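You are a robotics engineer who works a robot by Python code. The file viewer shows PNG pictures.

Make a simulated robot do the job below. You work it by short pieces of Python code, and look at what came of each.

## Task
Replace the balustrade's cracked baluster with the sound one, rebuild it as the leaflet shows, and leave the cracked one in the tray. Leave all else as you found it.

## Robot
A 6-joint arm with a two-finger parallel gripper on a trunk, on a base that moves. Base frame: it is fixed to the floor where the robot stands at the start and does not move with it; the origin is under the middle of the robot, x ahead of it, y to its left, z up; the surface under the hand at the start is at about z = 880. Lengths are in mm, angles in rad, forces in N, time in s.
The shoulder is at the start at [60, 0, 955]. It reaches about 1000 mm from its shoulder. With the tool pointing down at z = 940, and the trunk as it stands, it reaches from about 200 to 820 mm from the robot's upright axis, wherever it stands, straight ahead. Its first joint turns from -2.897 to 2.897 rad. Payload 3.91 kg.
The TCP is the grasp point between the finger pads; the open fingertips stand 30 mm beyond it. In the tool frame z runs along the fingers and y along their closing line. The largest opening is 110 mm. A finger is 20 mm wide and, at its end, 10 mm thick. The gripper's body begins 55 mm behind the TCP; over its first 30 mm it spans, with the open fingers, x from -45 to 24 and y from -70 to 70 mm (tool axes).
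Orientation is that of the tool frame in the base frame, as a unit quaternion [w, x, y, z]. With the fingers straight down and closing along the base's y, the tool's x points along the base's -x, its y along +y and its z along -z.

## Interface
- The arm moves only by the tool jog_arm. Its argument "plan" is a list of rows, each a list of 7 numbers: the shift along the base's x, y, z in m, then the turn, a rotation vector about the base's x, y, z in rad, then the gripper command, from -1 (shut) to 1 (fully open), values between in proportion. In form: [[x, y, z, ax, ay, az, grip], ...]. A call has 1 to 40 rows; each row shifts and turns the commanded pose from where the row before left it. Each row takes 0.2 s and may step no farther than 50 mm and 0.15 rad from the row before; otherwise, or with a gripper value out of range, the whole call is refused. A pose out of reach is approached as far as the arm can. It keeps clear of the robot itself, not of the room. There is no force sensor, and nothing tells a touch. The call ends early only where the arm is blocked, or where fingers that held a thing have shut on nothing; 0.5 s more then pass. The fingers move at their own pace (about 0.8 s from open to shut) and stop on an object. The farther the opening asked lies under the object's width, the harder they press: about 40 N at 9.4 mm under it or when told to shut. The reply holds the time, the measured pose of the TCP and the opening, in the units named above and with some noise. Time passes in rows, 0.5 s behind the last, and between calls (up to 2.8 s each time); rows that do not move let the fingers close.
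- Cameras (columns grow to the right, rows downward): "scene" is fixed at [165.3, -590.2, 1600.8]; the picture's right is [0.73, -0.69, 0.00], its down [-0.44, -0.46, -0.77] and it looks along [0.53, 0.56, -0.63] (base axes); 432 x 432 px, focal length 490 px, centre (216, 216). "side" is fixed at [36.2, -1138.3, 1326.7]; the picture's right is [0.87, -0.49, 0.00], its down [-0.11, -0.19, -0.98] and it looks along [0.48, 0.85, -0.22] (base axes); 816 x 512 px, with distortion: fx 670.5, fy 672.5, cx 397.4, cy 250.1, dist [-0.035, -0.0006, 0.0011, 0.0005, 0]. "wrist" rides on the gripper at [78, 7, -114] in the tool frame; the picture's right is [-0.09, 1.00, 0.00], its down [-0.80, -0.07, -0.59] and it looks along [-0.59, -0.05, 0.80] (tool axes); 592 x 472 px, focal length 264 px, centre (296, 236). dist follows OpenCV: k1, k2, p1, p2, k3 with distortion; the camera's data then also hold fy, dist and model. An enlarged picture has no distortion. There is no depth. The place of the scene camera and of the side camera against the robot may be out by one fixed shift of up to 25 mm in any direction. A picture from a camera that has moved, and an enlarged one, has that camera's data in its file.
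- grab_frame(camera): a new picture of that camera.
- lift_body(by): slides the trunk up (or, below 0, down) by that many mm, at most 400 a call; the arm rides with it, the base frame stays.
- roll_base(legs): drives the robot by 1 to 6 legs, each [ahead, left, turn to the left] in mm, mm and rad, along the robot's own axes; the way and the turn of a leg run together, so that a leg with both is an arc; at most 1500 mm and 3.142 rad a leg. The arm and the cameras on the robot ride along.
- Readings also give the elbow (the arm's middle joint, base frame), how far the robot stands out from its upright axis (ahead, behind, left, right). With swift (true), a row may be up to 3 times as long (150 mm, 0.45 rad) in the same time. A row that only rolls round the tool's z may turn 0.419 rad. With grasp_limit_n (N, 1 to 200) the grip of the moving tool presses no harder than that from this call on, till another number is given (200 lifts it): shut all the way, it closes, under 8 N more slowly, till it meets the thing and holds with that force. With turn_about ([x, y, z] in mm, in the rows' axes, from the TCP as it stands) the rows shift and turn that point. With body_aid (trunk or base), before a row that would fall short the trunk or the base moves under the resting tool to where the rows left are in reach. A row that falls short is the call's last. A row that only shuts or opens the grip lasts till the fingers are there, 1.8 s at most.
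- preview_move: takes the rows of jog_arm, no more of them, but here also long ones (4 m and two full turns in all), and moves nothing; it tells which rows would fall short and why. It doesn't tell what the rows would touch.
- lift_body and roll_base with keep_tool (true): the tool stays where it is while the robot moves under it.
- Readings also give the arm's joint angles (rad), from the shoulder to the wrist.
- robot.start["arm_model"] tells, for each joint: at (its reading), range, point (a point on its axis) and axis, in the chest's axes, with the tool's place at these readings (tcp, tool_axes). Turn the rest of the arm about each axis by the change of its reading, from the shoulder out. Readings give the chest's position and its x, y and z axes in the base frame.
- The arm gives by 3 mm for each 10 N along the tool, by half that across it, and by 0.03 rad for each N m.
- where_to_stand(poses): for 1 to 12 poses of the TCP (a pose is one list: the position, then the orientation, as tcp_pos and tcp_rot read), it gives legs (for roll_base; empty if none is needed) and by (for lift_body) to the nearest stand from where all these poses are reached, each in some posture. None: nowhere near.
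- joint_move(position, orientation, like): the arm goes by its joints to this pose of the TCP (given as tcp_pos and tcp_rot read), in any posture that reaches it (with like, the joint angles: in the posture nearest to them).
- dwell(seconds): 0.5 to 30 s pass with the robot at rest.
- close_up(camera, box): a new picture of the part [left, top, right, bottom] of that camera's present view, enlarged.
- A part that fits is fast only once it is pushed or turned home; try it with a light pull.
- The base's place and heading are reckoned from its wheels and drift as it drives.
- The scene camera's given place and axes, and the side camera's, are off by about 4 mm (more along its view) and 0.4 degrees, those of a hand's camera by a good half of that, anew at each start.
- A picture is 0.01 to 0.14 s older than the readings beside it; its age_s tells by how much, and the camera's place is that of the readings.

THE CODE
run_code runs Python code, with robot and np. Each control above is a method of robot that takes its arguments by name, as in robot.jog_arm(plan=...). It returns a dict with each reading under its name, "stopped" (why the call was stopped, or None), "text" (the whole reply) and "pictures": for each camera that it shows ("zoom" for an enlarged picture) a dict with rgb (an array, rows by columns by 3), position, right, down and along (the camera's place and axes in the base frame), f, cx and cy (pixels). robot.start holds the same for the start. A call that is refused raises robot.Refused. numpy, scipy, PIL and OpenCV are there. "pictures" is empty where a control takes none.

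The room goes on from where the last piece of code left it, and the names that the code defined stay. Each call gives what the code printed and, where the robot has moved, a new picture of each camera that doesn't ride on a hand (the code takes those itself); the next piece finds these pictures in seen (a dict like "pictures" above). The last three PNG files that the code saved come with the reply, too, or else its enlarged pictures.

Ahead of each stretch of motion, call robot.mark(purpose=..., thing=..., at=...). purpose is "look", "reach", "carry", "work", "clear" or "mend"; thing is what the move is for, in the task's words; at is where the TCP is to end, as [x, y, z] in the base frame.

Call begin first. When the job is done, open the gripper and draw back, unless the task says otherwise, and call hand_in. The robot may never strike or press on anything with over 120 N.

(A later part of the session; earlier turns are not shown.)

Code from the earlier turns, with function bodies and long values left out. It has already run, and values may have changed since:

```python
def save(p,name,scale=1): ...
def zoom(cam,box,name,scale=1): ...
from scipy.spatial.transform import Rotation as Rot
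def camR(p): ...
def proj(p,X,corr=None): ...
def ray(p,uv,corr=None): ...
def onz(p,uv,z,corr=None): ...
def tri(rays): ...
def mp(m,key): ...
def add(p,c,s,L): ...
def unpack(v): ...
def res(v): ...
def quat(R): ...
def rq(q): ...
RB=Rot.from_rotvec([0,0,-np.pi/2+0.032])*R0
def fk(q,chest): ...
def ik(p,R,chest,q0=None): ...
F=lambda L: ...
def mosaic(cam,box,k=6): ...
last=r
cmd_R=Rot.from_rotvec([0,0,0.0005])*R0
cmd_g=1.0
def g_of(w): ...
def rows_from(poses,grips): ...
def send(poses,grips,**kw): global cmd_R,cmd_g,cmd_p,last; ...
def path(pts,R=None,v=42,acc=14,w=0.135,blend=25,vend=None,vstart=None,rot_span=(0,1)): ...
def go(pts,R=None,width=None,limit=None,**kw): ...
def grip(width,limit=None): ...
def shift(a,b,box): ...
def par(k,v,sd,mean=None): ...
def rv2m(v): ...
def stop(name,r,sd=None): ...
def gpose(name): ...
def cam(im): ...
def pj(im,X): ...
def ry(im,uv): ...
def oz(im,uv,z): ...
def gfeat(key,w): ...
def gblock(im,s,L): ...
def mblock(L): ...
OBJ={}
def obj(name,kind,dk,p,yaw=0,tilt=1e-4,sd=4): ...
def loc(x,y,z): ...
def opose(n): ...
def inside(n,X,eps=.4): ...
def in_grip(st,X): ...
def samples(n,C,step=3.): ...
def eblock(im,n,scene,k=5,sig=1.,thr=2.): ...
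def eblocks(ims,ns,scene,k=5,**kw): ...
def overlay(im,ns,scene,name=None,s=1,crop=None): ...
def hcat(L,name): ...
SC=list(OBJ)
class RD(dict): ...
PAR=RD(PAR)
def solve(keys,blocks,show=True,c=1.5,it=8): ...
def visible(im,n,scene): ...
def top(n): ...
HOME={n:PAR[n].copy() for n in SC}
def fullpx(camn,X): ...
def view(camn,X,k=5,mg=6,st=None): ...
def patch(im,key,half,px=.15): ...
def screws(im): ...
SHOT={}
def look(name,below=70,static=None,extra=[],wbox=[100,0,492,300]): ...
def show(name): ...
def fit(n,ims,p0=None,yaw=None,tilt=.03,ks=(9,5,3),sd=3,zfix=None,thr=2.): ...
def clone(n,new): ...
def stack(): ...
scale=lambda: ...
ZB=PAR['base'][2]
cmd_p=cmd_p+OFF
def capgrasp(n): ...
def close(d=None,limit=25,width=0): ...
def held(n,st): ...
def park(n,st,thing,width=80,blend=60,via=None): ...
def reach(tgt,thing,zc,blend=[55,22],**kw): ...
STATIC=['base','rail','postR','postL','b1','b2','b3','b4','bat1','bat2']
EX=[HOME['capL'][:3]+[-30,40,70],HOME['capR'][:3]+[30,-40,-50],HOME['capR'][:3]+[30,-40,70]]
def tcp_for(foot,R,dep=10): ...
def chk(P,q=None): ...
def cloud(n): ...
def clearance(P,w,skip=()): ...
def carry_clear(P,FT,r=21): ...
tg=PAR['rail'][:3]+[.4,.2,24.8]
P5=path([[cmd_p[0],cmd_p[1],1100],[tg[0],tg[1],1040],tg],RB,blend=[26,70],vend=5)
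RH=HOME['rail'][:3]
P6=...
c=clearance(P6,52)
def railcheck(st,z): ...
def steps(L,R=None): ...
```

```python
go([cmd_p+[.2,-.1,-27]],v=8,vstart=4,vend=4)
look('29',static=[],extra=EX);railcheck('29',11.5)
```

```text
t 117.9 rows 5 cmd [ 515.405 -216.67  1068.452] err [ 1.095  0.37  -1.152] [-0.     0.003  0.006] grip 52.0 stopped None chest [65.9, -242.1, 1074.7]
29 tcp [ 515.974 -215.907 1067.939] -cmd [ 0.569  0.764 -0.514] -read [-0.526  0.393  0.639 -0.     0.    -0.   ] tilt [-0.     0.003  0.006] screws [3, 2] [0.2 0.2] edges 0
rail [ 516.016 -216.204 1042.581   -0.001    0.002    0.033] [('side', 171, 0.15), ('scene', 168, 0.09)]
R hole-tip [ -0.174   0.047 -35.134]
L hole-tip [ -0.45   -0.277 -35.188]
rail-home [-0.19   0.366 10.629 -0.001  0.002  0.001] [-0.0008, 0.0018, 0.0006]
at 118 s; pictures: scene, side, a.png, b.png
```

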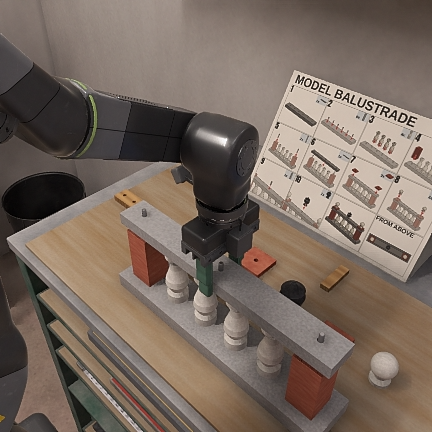

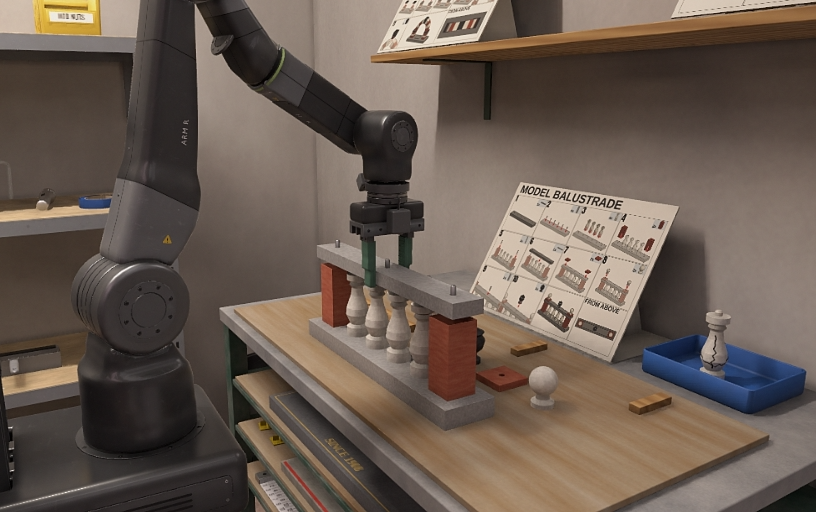

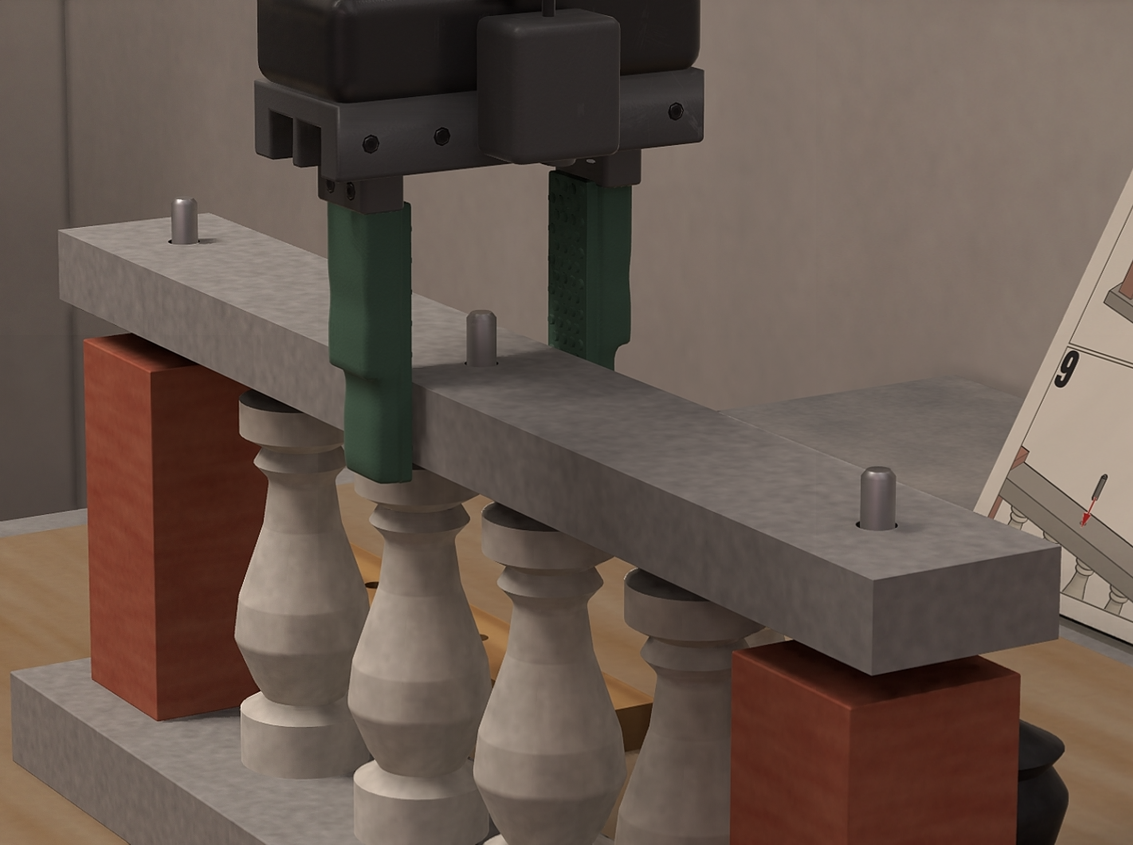

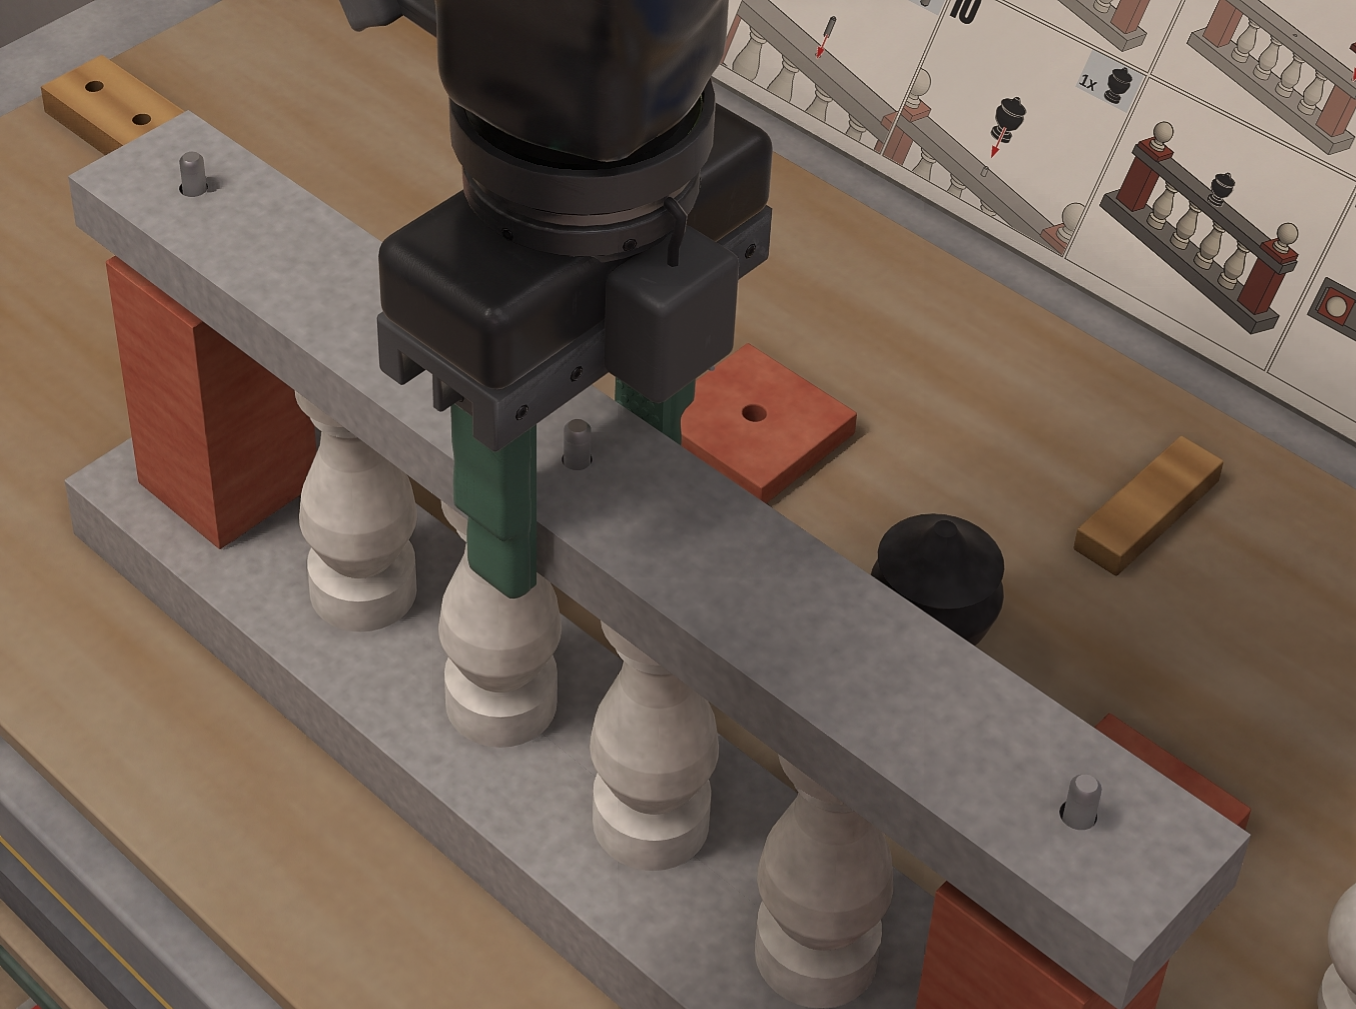

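```python
go([cmd_p+[0,-.2,-14]],v=3.5,vend=2)
look('30',static=[],extra=EX);railcheck('30',0)
V=[view('scene',[[695,-135,892]],5,mg=30,st='30')]
fit('capL',V+[SHOT['19'][-1],SHOT['24'][-1]],tilt=1e-4,zfix=ZB+.3,ks=(8,4,3))
fit('urn',[SHOT['19'][-1],SHOT['24'][-1],SHOT['14'][-1],SHOT['30'][1]],tilt=1e-4,zfix=ZB,ks=(8,4,3))
fit('capR',[SHOT['17'][0],SHOT['9'][-1],SHOT['30'][1]],tilt=1e-4,zfix=ZB+.3,ks=(8,4,3))
fit('ballL',[SHOT['13'][-1],SHOT['18'][1],SHOT['19'][1]],tilt=1e-4,zfix=ZB,ks=(8,4,3))
```

```text
t 119.2 rows 5 cmd [ 515.405 -216.87  1054.452] err [2.495 1.37  2.748] [-0.     0.     0.006] grip 52.0 stopped None chest [65.4, -242.4, 1074.8]
30 tcp [ 516.042 -215.734 1057.287] -cmd [0.636 1.136 2.835] -read [-1.858 -0.234  0.087  0.    -0.    -0.   ] tilt [ 0.    -0.     0.006] screws [3, 2] [0.4 0.4] edges 0
rail [ 515.997 -216.094 1031.96     0.      -0.       0.033] [('side', 170, 0.14), ('scene', 160, 0.07)]
R hole-tip [ -0.123   0.159 -45.906]
L hole-tip [ -0.539  -0.169 -45.66 ]
rail-home [-0.208  0.476  0.007  0.    -0.     0.001] [0.0001, -0.0001, 0.001]
capL [ 694.631 -133.983  891.998    0.       0.       0.029] [('scene', 89, 0.19), ('wrist', 15, 0.22), ('wrist', 51, 0.3)]
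urn [ 655.514 -255.852  891.622    0.       0.       0.   ] [('wrist', 46, 0.27), ('wrist', 163, 0.19), ('wrist', 158, 0.23), ('scene', 124, 0.21)]
capR [ 648.128 -350.184  892.303    0.       0.       0.033] [('side', 116, 0.34), ('wrist', 79, 0.21), ('scene', 40, 0.39)]
ballL [717.975 -35.262 891.746   0.      0.      0.   ] [('wrist', 91, 0.25), ('scene', 109, 0.1), ('scene', 97, 0.1)]
at 119 s; pictures: scene, side, a.png, b.png
```

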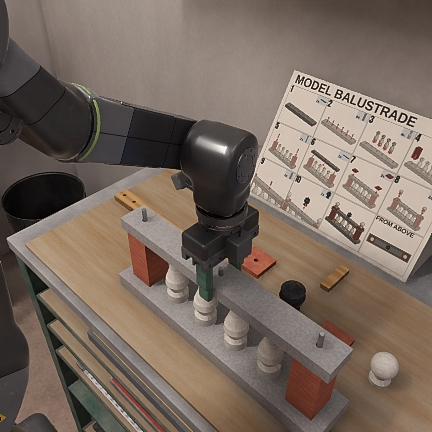

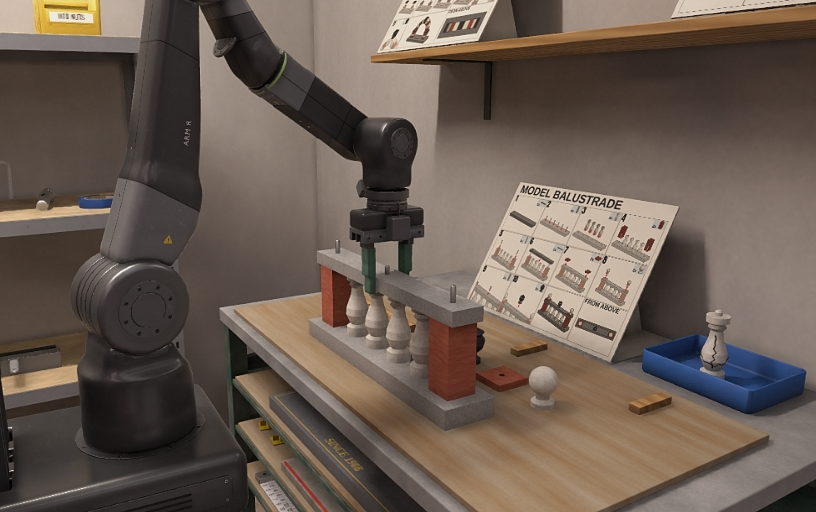

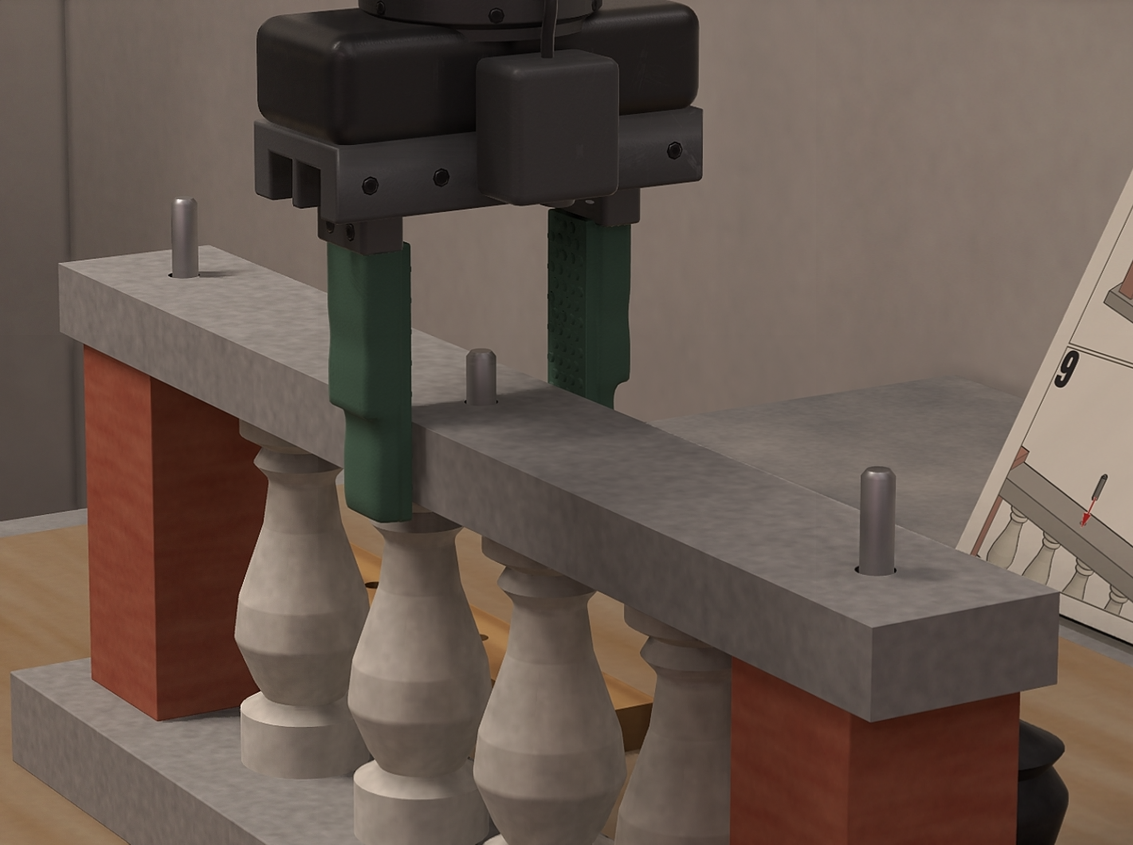

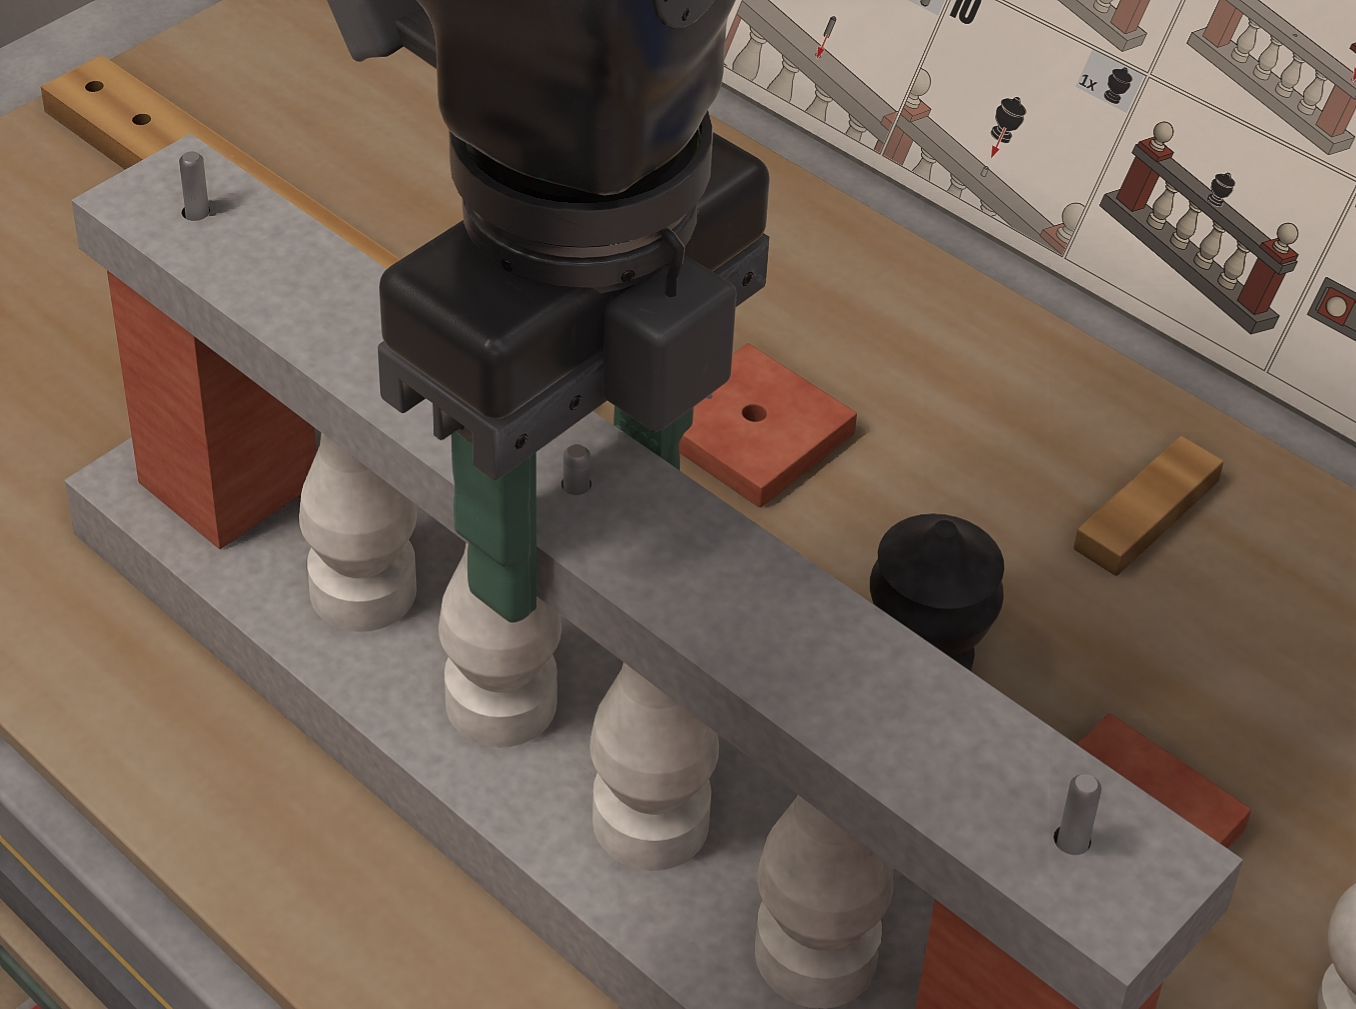

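```python
STATIC.append('rail')
def pintip(n,ims):
    fit(n,ims,tilt=.015,zfix=1032. if n!='pinU' else HOME['urn'][2],sd=.5,ks=(5,3));p,R=opose(n);t=p+R@[0,0,PAR[OBJ[n]['d']][-1]];print(' tip',t);return t
TIP={n:pintip(n,SHOT['30']) for n in ['pinL','pinR','pinU']};SC.append('pinU')
def fetch(n,thing,dz,zc,st,w=80,blend=[24,80],bias=[0,0,0]):
    tg=np.r_[PAR[n][:2],ZB+dz]+bias
    P=path([[cmd_p[0],cmd_p[1],zc],[tg[0],tg[1],zc],tg],RB,blend=blend,vend=5)
    c=clearance(P,w);assert c>8
    robot.mark(purpose='reach',thing=thing,at=tg.tolist());send(P,[cmd_g]*len(P))
    look(st,static=[n],below=dz+5);show(st);p,R=gpose(st);print('part - tcp',PAR[n][:3]-p);return PAR[n][:3]-p
robot.mark(purpose='clear',thing='rail',at=(cmd_p+[0,0,65]).tolist());grip(80)
d=fetch('capL','left cap',32,1122,'31',bias=[-.5,0,0])
```

```text
pinL [ 509.847  -37.239 1031.822   -0.02     0.014    0.   ] [('side', 50, 0.28), ('scene', 50, 0.12)]
 tip [ 510.499  -36.323 1077.708]
pinR [ 521.922 -396.414 1031.989   -0.      -0.001    0.   ] [('side', 50, 0.14), ('scene', 50, 0.15)]
 tip [ 521.868 -396.399 1077.889]
pinU [ 516.161 -215.96  1053.86    -0.006   -0.004    0.   ] [('side', 34, 0.19), ('scene', 31, 0.33), ('wrist', 34, 0.1)]
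 tip [ 516.103 -215.872 1067.814]
t 120.6 rows 1 cmd [ 515.405 -216.87  1054.452] err [-0.205  0.37  -0.252] [-0.     0.     0.006] grip 79.9 stopped None chest [64.7, -243.5, 1074.4]
{('b3', 'finger'): (27.9, 0), ('capL', 'finger'): (10.6, 14), ('spare', 'finger'): (28.5, 0), ('rail', 'finger'): (13.3, 0), ('pinU', 'finger'): (24.4, 3)}
t 124.1 rows 16 cmd [ 694.131 -133.983  923.986] err [ 1.169 -1.417  0.114] [-0.     0.003  0.005] grip 79.9 stopped None chest [65.0, -242.1, 1073.9]
31 tcp [ 695.574 -134.538  923.896] -cmd [ 1.443 -0.555 -0.09 ] -read [ 0.274  0.862 -0.204  0.001 -0.    -0.002] tilt [0.001 0.002 0.003] screws [1, 2] [0.3 0.2] edges 100
part - tcp [ -0.943   0.555 -31.899]
at 124 s; pictures: scene, side, a.png, b.png
```

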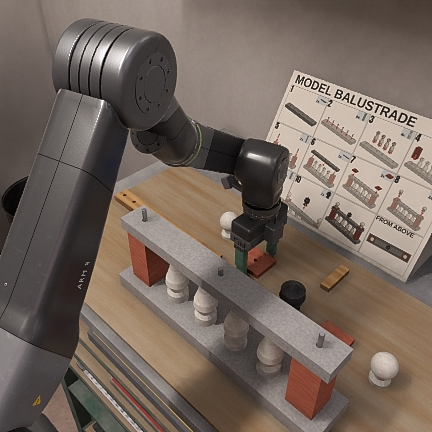

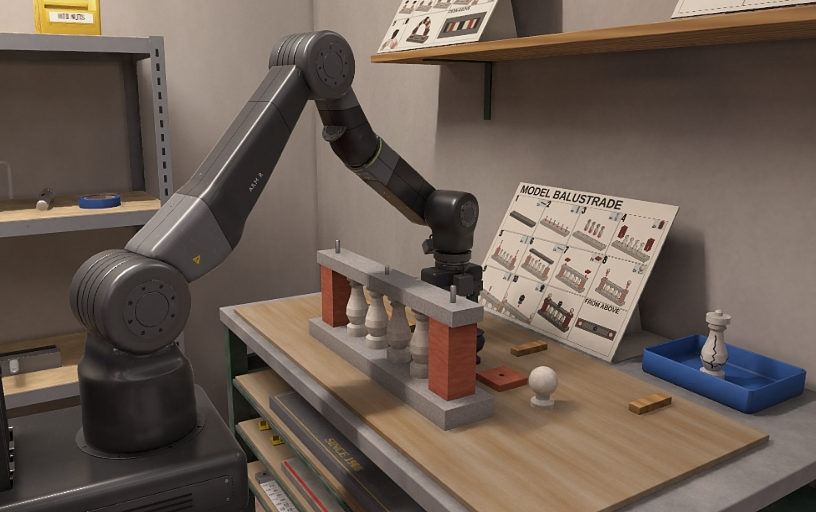

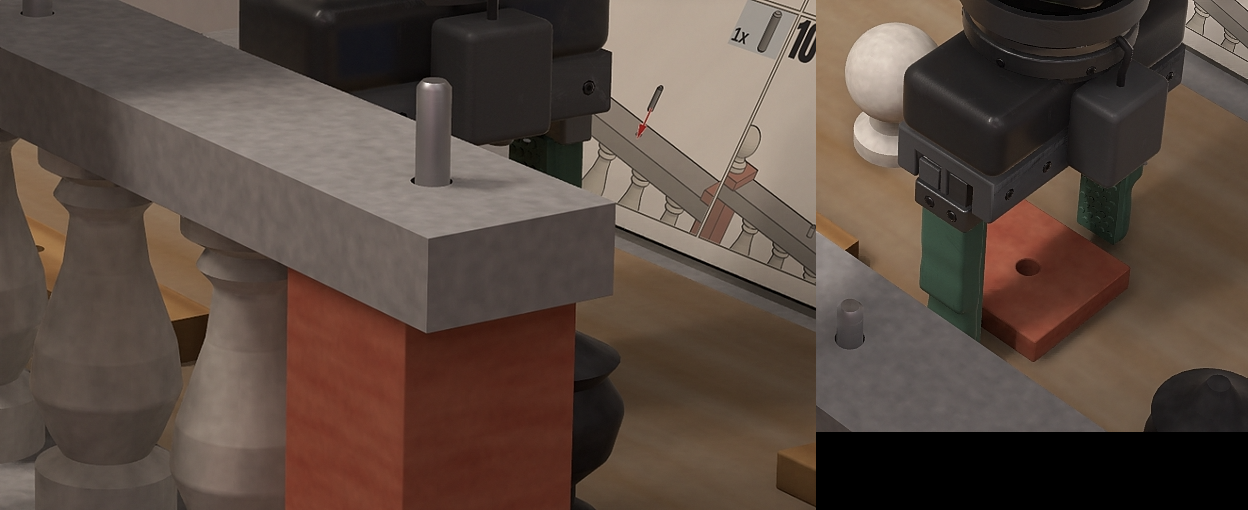

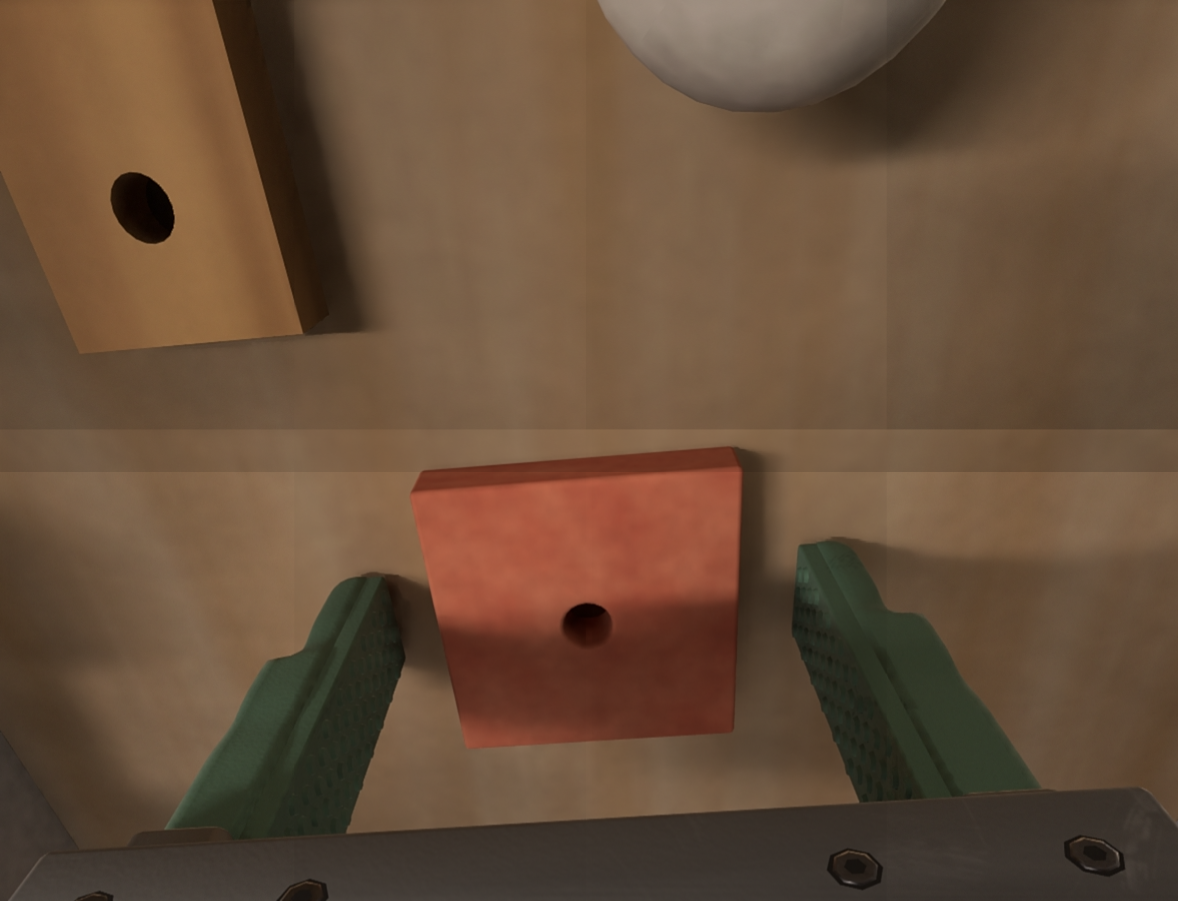

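```python
def bring(n,thing,pin,d,st,blend=[80,16],bias=[0,0,0]):
    close(limit=25);SC.remove(n);h=np.array([0,-d[1],-d[2]])+bias;t=TIP[pin]
    robot.mark(purpose='carry',thing=thing,at=(HOME[n][:3]+h).tolist())
    zc=t[2]+26+h[2]
    P=path([[cmd_p[0],cmd_p[1],zc],t+h+[0,0,26],t+h+[0,0,4.5]],blend=blend,vstart=8,vend=4)
    c=clearance(P,last['grip_width']);dm=carry_clear(P,[0,0,h[2]],r=41 if 'cap' in n else 24);assert c>8 and min(dm[:-4])>12
    send(P,[cmd_g]*len(P));PAR[n][:3]=t+[0,0,4.5];SC.append(n)
    return check(n,pin,st)
def check(n,pin,st,dz=0):
    PAR[n][2]+=dz
    look(st,static=STATIC,below=cmd_p[2]-1045);show(st)
    fit(n,SHOT[st],PAR[n][:3].copy());e=PAR[n][:3]-TIP[pin];print('part - tip',e,'part - home',PAR[n]-HOME[n]);return e
e=bring('capL','left cap','pinL',d,'32')
```

```text
t 125.5 rows 1 cmd [ 694.131 -133.983  923.986] err [ 0.869 -1.017  0.614] [-0.001  0.004  0.002] grip 57.6 stopped None chest [64.7, -242.1, 1074.0]
{('pinL', 'finger'): (26.2, 16), ('rail', 'finger'): (30.5, 16)}
[ 40.  40.  40.  49.  73. 107. 102.  84.  64.  52.  33.  26.  26.  24.  15.   8.   4.]
t 129.3 rows 17 cmd [ 510.499  -36.878 1114.107] err [-0.599  0.778  0.193] [-0.001  0.004  0.002] grip 57.2 stopped None chest [65.1, -242.0, 1074.8]
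32 tcp [ 509.689  -36.607 1114.623] -cmd [-0.81   0.271  0.516] -read [-0.211 -0.507  0.323 -0.002  0.002  0.001] tilt [-0.003  0.007  0.003] screws [3, 2] [0.2 0.5] edges 238
capL [ 509.498  -36.448 1082.363    0.002   -0.       0.033] [('side', 82, 0.47), ('scene', 77, 0.33), ('wrist', 83, 0.5)]
part - tip [-1.001 -0.125  4.655] part - home [-0.88   0.189 28.128  0.002 -0.     0.003]
at 129 s; pictures: scene, side, a.png, b.png
```

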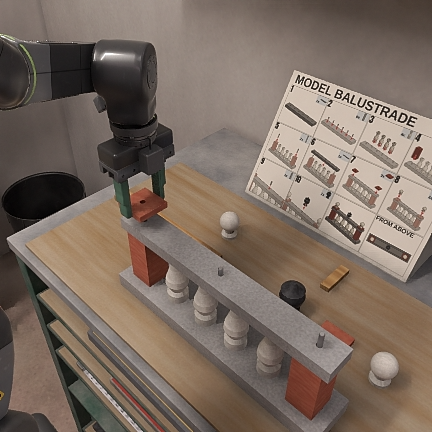

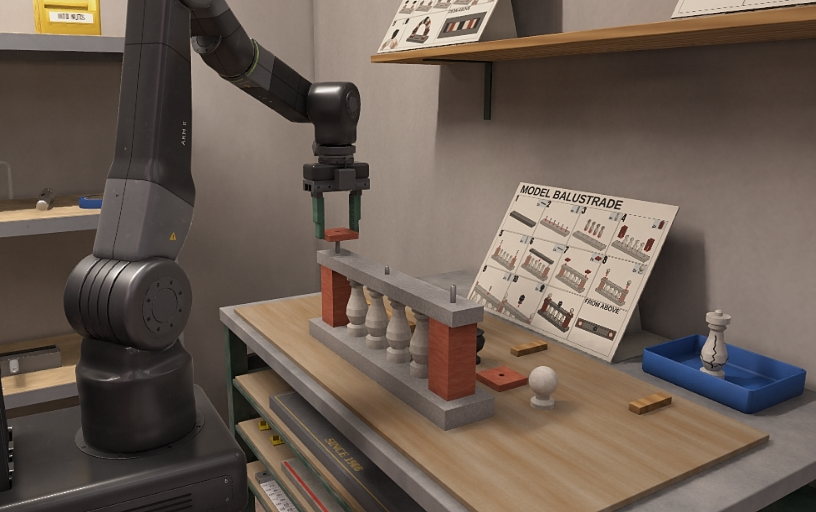

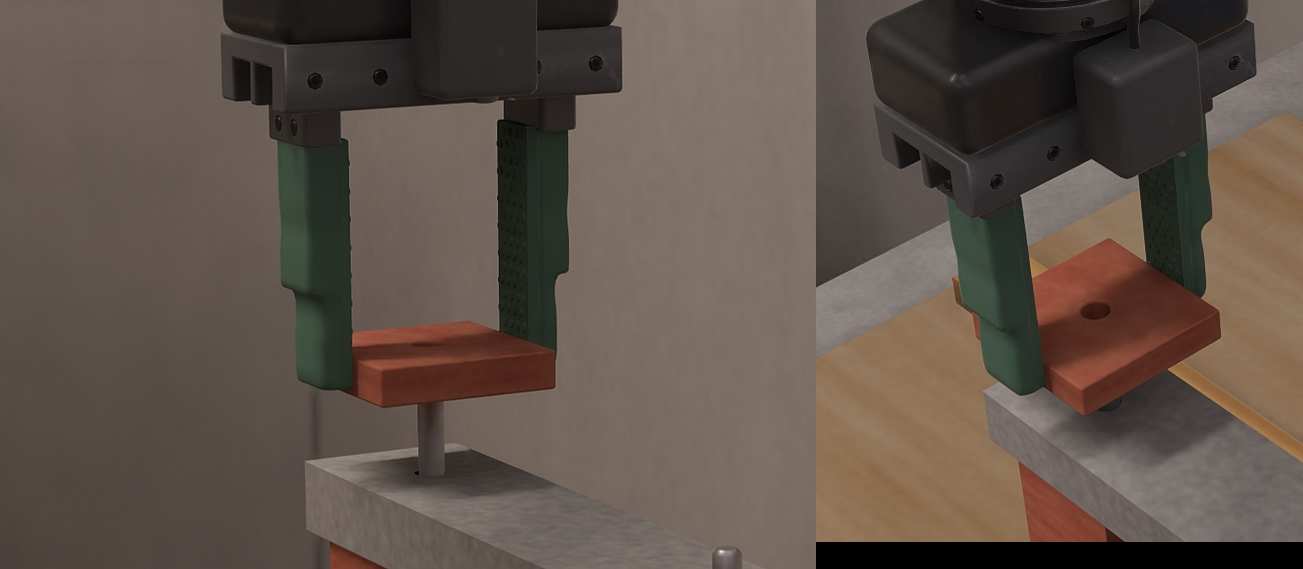

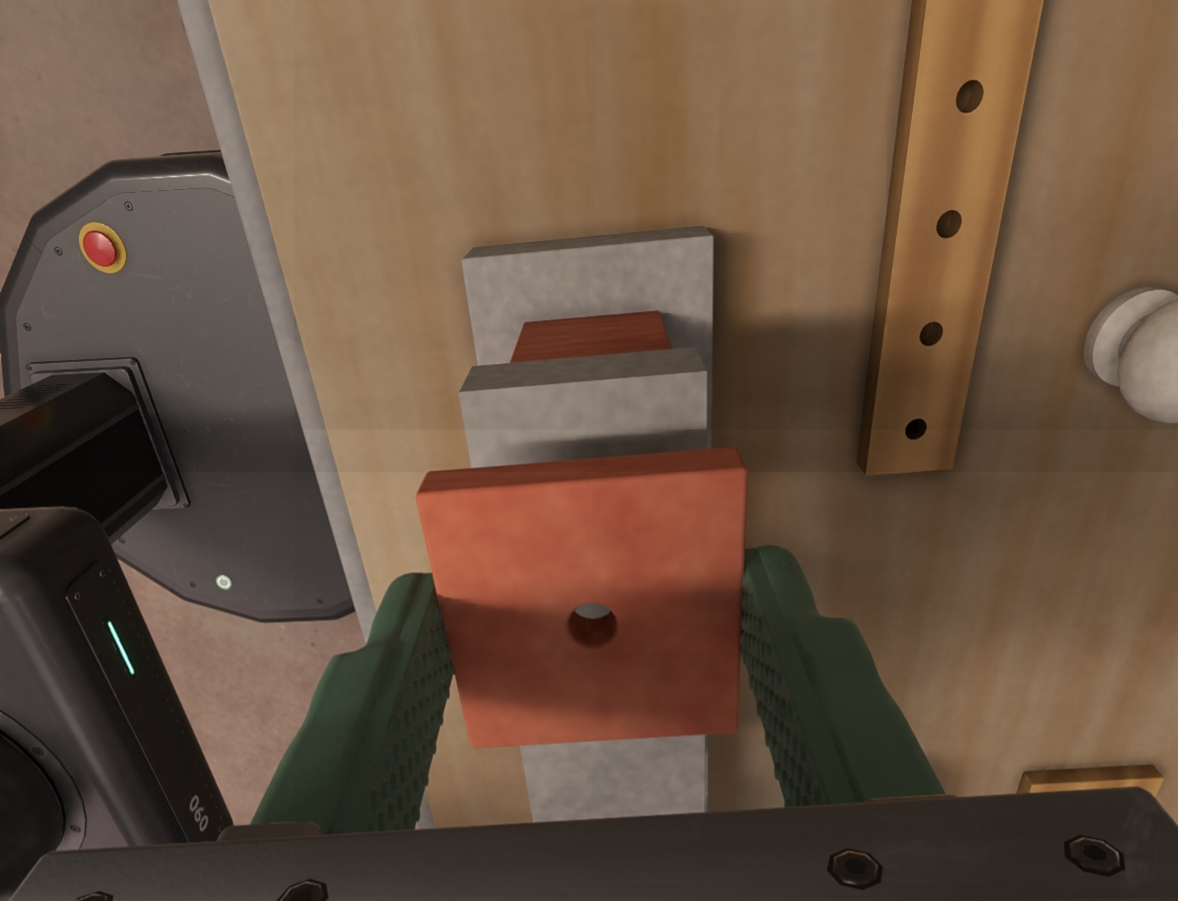

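```python
def enter(n,pin,e,st,k=.8):
    x,y=-k*e[0],-k*e[1];D=e[2]+6
    steps([[x,y,-1.5],[x,y,-D*.4],[x,y,-D*.7],[x,y,-D]]);PAR[n][:2]+=[x,y]
    return check(n,pin,st,-D)
def seat(n,pin,st):
    e=PAR[n][:3]-HOME[n][:3];c=(PAR[n][:2]-(HOME[n][:2]+TIP[pin][:2])/2)*.6
    go([cmd_p-[c[0],c[1],e[2]+2.3]],v=6,vend=2)
    return check(n,pin,st,-e[2])
e=enter('capL','pinL',e,'33')
if e[2]<-4 and abs(PAR['capL'][3:5]).max()<.025: e=seat('capL','pinL','34')
```

```text
t 130.4 rows 4 cmd [ 511.3    -36.778 1103.452] err [ 0.6   -0.222  1.148] [-0.003  0.006  0.002] grip 57.2 stopped None chest [65.2, -241.9, 1074.8]
33 tcp [ 511.395  -36.473 1104.199] -cmd [0.095 0.305 0.747] -read [-0.505  0.527 -0.401 -0.001  0.001  0.001] tilt [-0.004  0.007  0.003] screws [3, 2] [0.3 0.2] edges 218
capL [ 511.194  -36.342 1071.904    0.002    0.001    0.033] [('side', 82, 0.5), ('scene', 76, 0.35), ('wrist', 83, 0.47)]
part - tip [ 0.695 -0.019 -5.804] part - home [ 0.816  0.296 17.669  0.002  0.001  0.003]
t 131.6 rows 5 cmd [ 510.846  -36.861 1083.483] err [0.854 0.861 3.517] [-0.     0.003  0.002] grip 57.2 stopped None chest [64.9, -242.2, 1075.0]
34 tcp [ 511.297  -36.291 1086.495] -cmd [0.45  0.571 3.011] -read [-0.403 -0.291 -0.505 -0.003  0.001  0.   ] tilt [-0.003  0.004  0.002] screws [3, 2] [0.3 0.2] edges 203
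capL [ 511.204  -36.17  1054.169    0.003   -0.002    0.033] [('side', 80, 0.49), ('scene', 77, 0.24), ('wrist', 83, 0.45)]
part - tip [  0.705   0.153 -23.539] part - home [ 0.825  0.468 -0.066  0.003 -0.002  0.003]
at 132 s; pictures: scene, side, a.png, b.png
```

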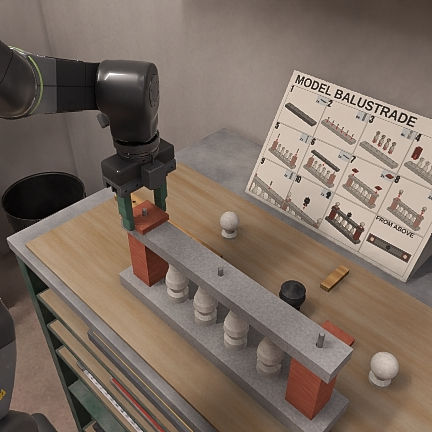

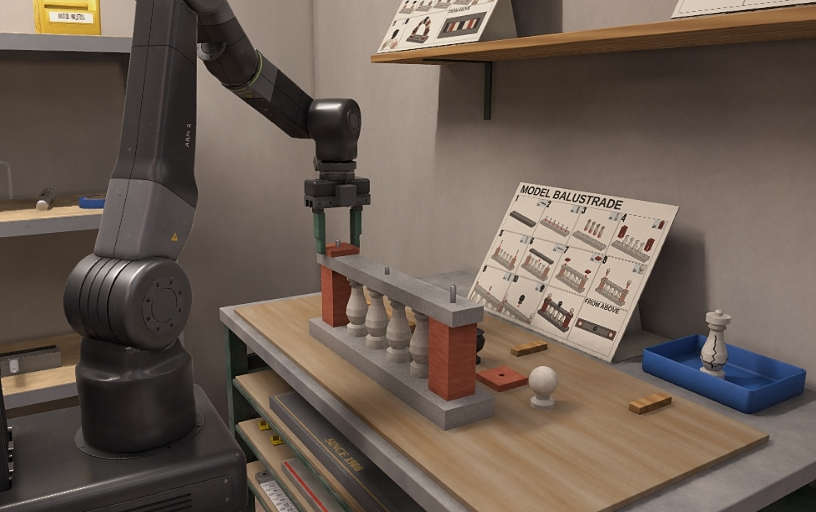

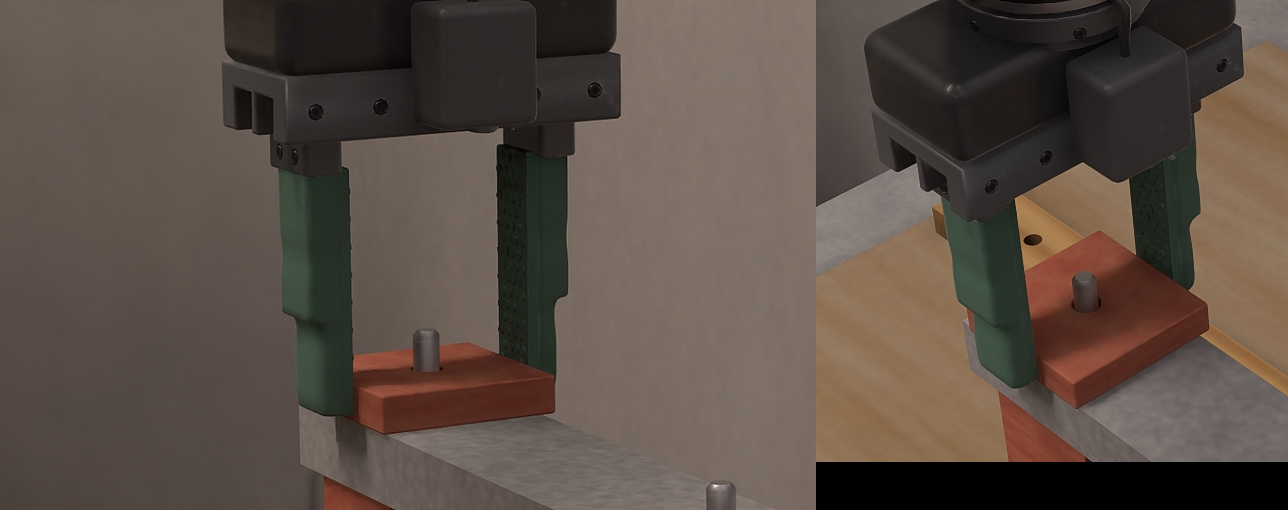

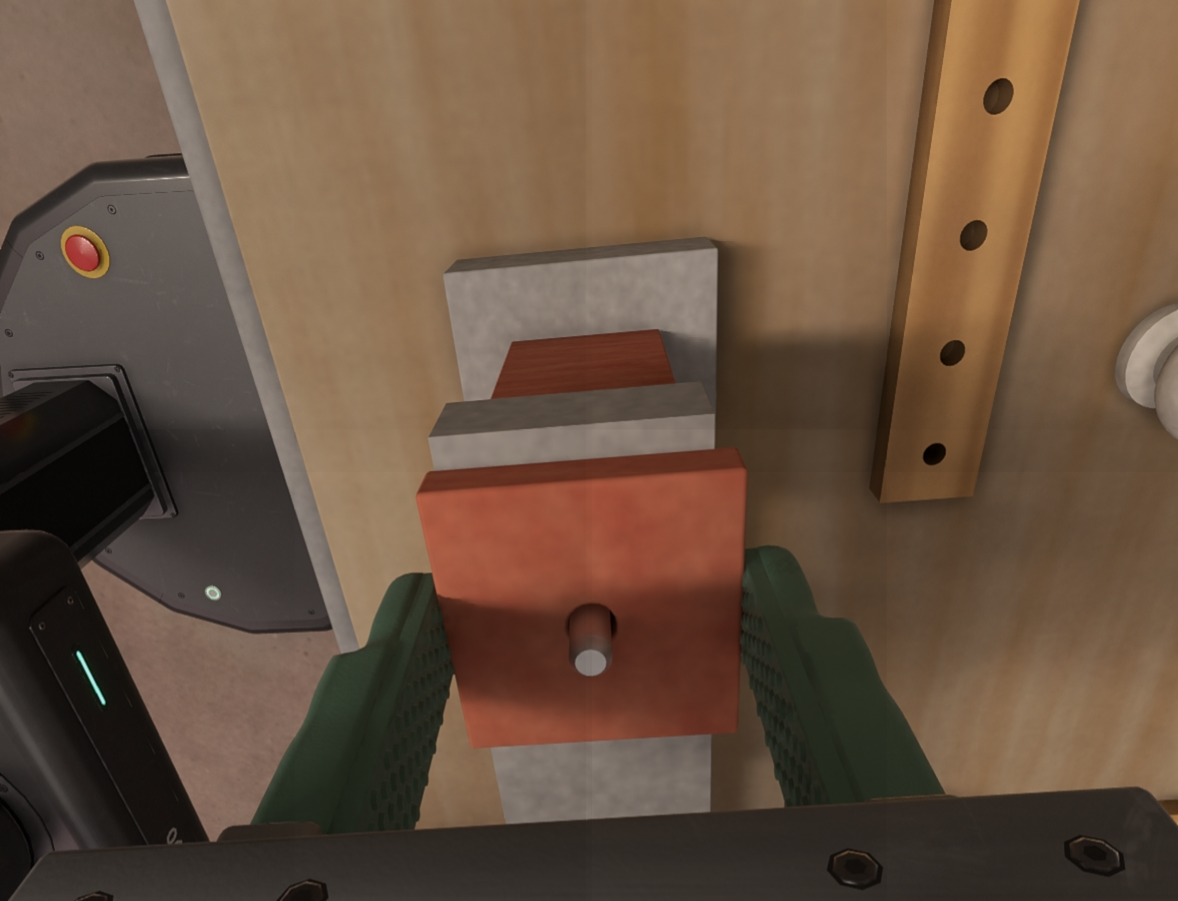

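```python
TIP['pinL']=pintip('pinL',SHOT['34']);STATIC.append('capL')
robot.mark(purpose='clear',thing='left cap',at=(cmd_p+[0,0,48]).tolist());grip(80)
d=fetch('capR','right cap',32,1132,'35',blend=[22,70],bias=[-.8,0,0])
```

```text
pinL [ 510.09   -37.275 1031.999   -0.013    0.017    0.   ] [('side', 34, 0.16), ('scene', 36, 0.23), ('wrist', 36, 0.28)]
 tip [ 510.892  -36.68  1077.888]
t 132.4 rows 1 cmd [ 510.846  -36.861 1083.483] err [1.354 0.761 0.217] [-0.003  0.006  0.002] grip 80.2 stopped None chest [65.1, -242.0, 1074.8]
{('base', 'finger'): (28.6, 18), ('postL', 'finger'): (34.5, 0), ('capR', 'finger'): (10.3, 17), ('rail', 'finger'): (15.7, 0), ('capL', 'finger'): (10.8, 0)}
t 136.6 rows 19 cmd [ 647.328 -350.184  923.986] err [ 1.972 -1.216  0.414] [-0.001  0.004  0.002] grip 80.2 stopped None chest [65.3, -242.9, 1074.0]
35 tcp [ 648.732 -350.893  924.246] -cmd [ 1.404 -0.709  0.26 ] -read [-0.568  0.507 -0.154  0.001  0.001  0.001] tilt [-0.     0.005  0.003] screws [3, 2] [0.3 0.5] edges 101
part - tcp [ -0.604   0.709 -31.943]
at 137 s; pictures: scene, side, a.png, b.png
```

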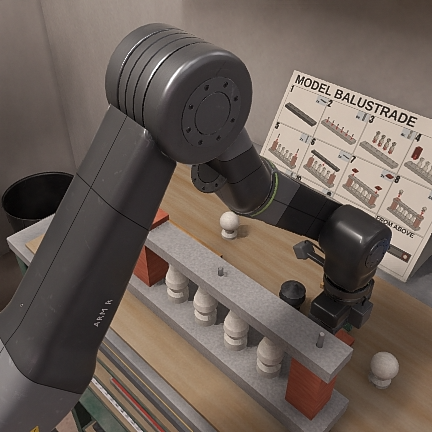

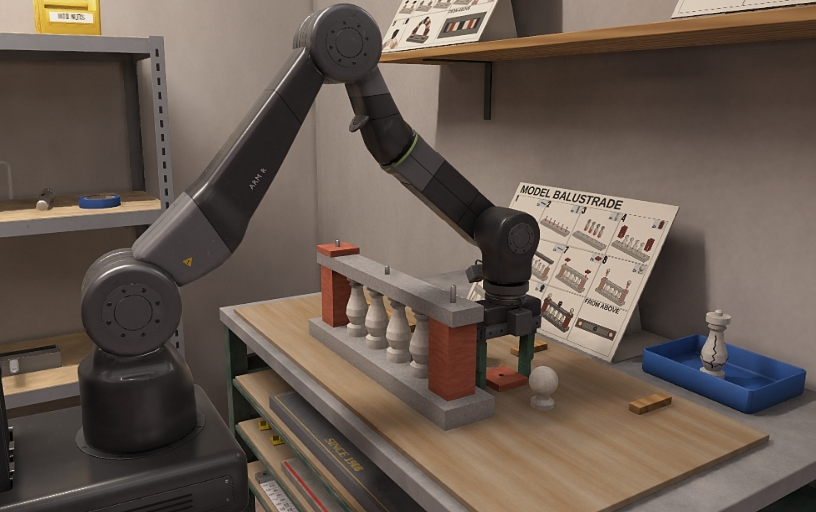

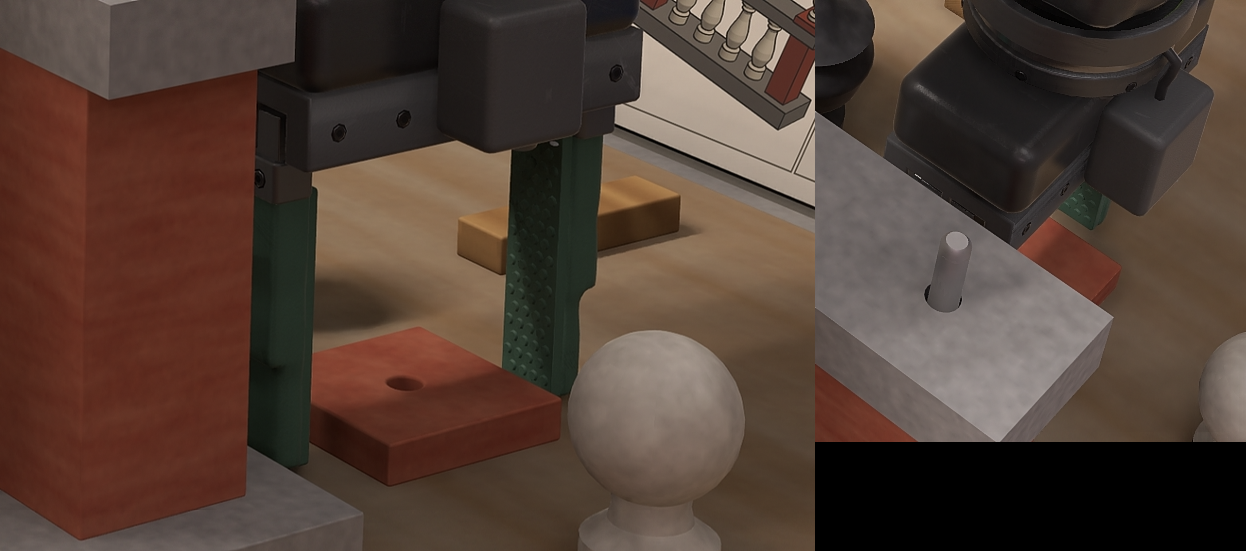

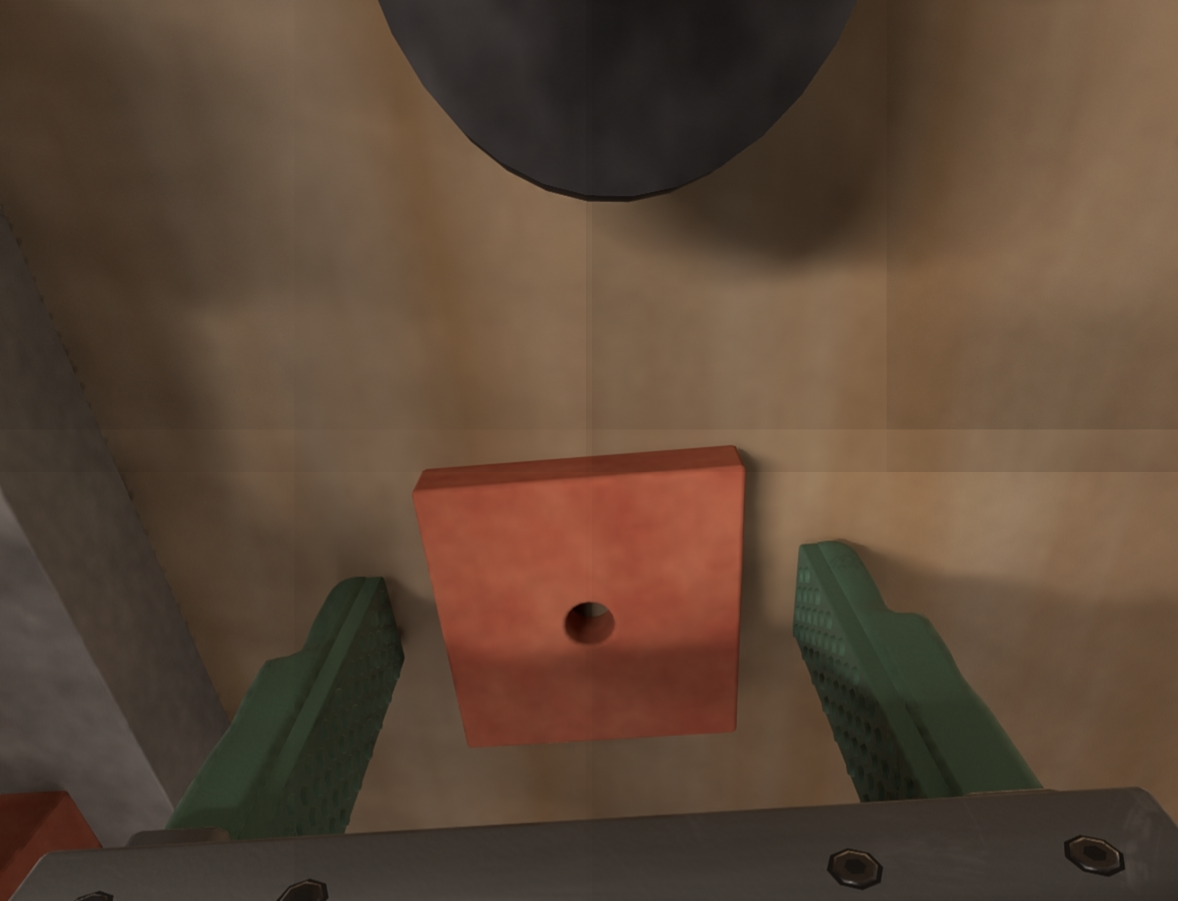

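```python
e=bring('capR','right cap','pinR',d,'36',blend=[60,16],bias=[-.5,0,0])
```

```text
t 137.9 rows 1 cmd [ 647.328 -350.184  923.986] err [ 2.672 -0.216 -0.186] [0.    0.    0.002] grip 57.7 stopped None chest [65.3, -242.9, 1074.1]
{('pinR', 'finger'): (25.7, 15), ('rail', 'finger'): (30.7, 15)}
[30. 30. 30. 34. 58. 60. 58. 56. 47. 30. 26. 26. 23. 15.  8.  4.]
t 141.7 rows 16 cmd [ 521.368 -397.108 1114.333] err [-0.268 -1.192  1.467] [-0.001 -0.001  0.002] grip 57.1 stopped None chest [63.6, -243.2, 1073.4]
36 tcp [ 521.381 -398.393 1114.789] -cmd [ 0.013 -1.286  0.457] -read [ 0.281 -0.093 -1.011  0.002  0.001  0.   ] tilt [ 0.001 -0.     0.002] screws [3, 2] [0.3 0.2] edges 86
capR [ 521.481 -397.854 1082.415    0.001   -0.003    0.033] [('side', 80, 0.27), ('scene', 76, 0.21), ('wrist', 83, 0.43)]
part - tip [-0.386 -1.455  4.526] part - home [-0.477 -1.456 28.2    0.001 -0.003 -0.   ]
at 142 s; pictures: scene, side, a.png, b.png
```

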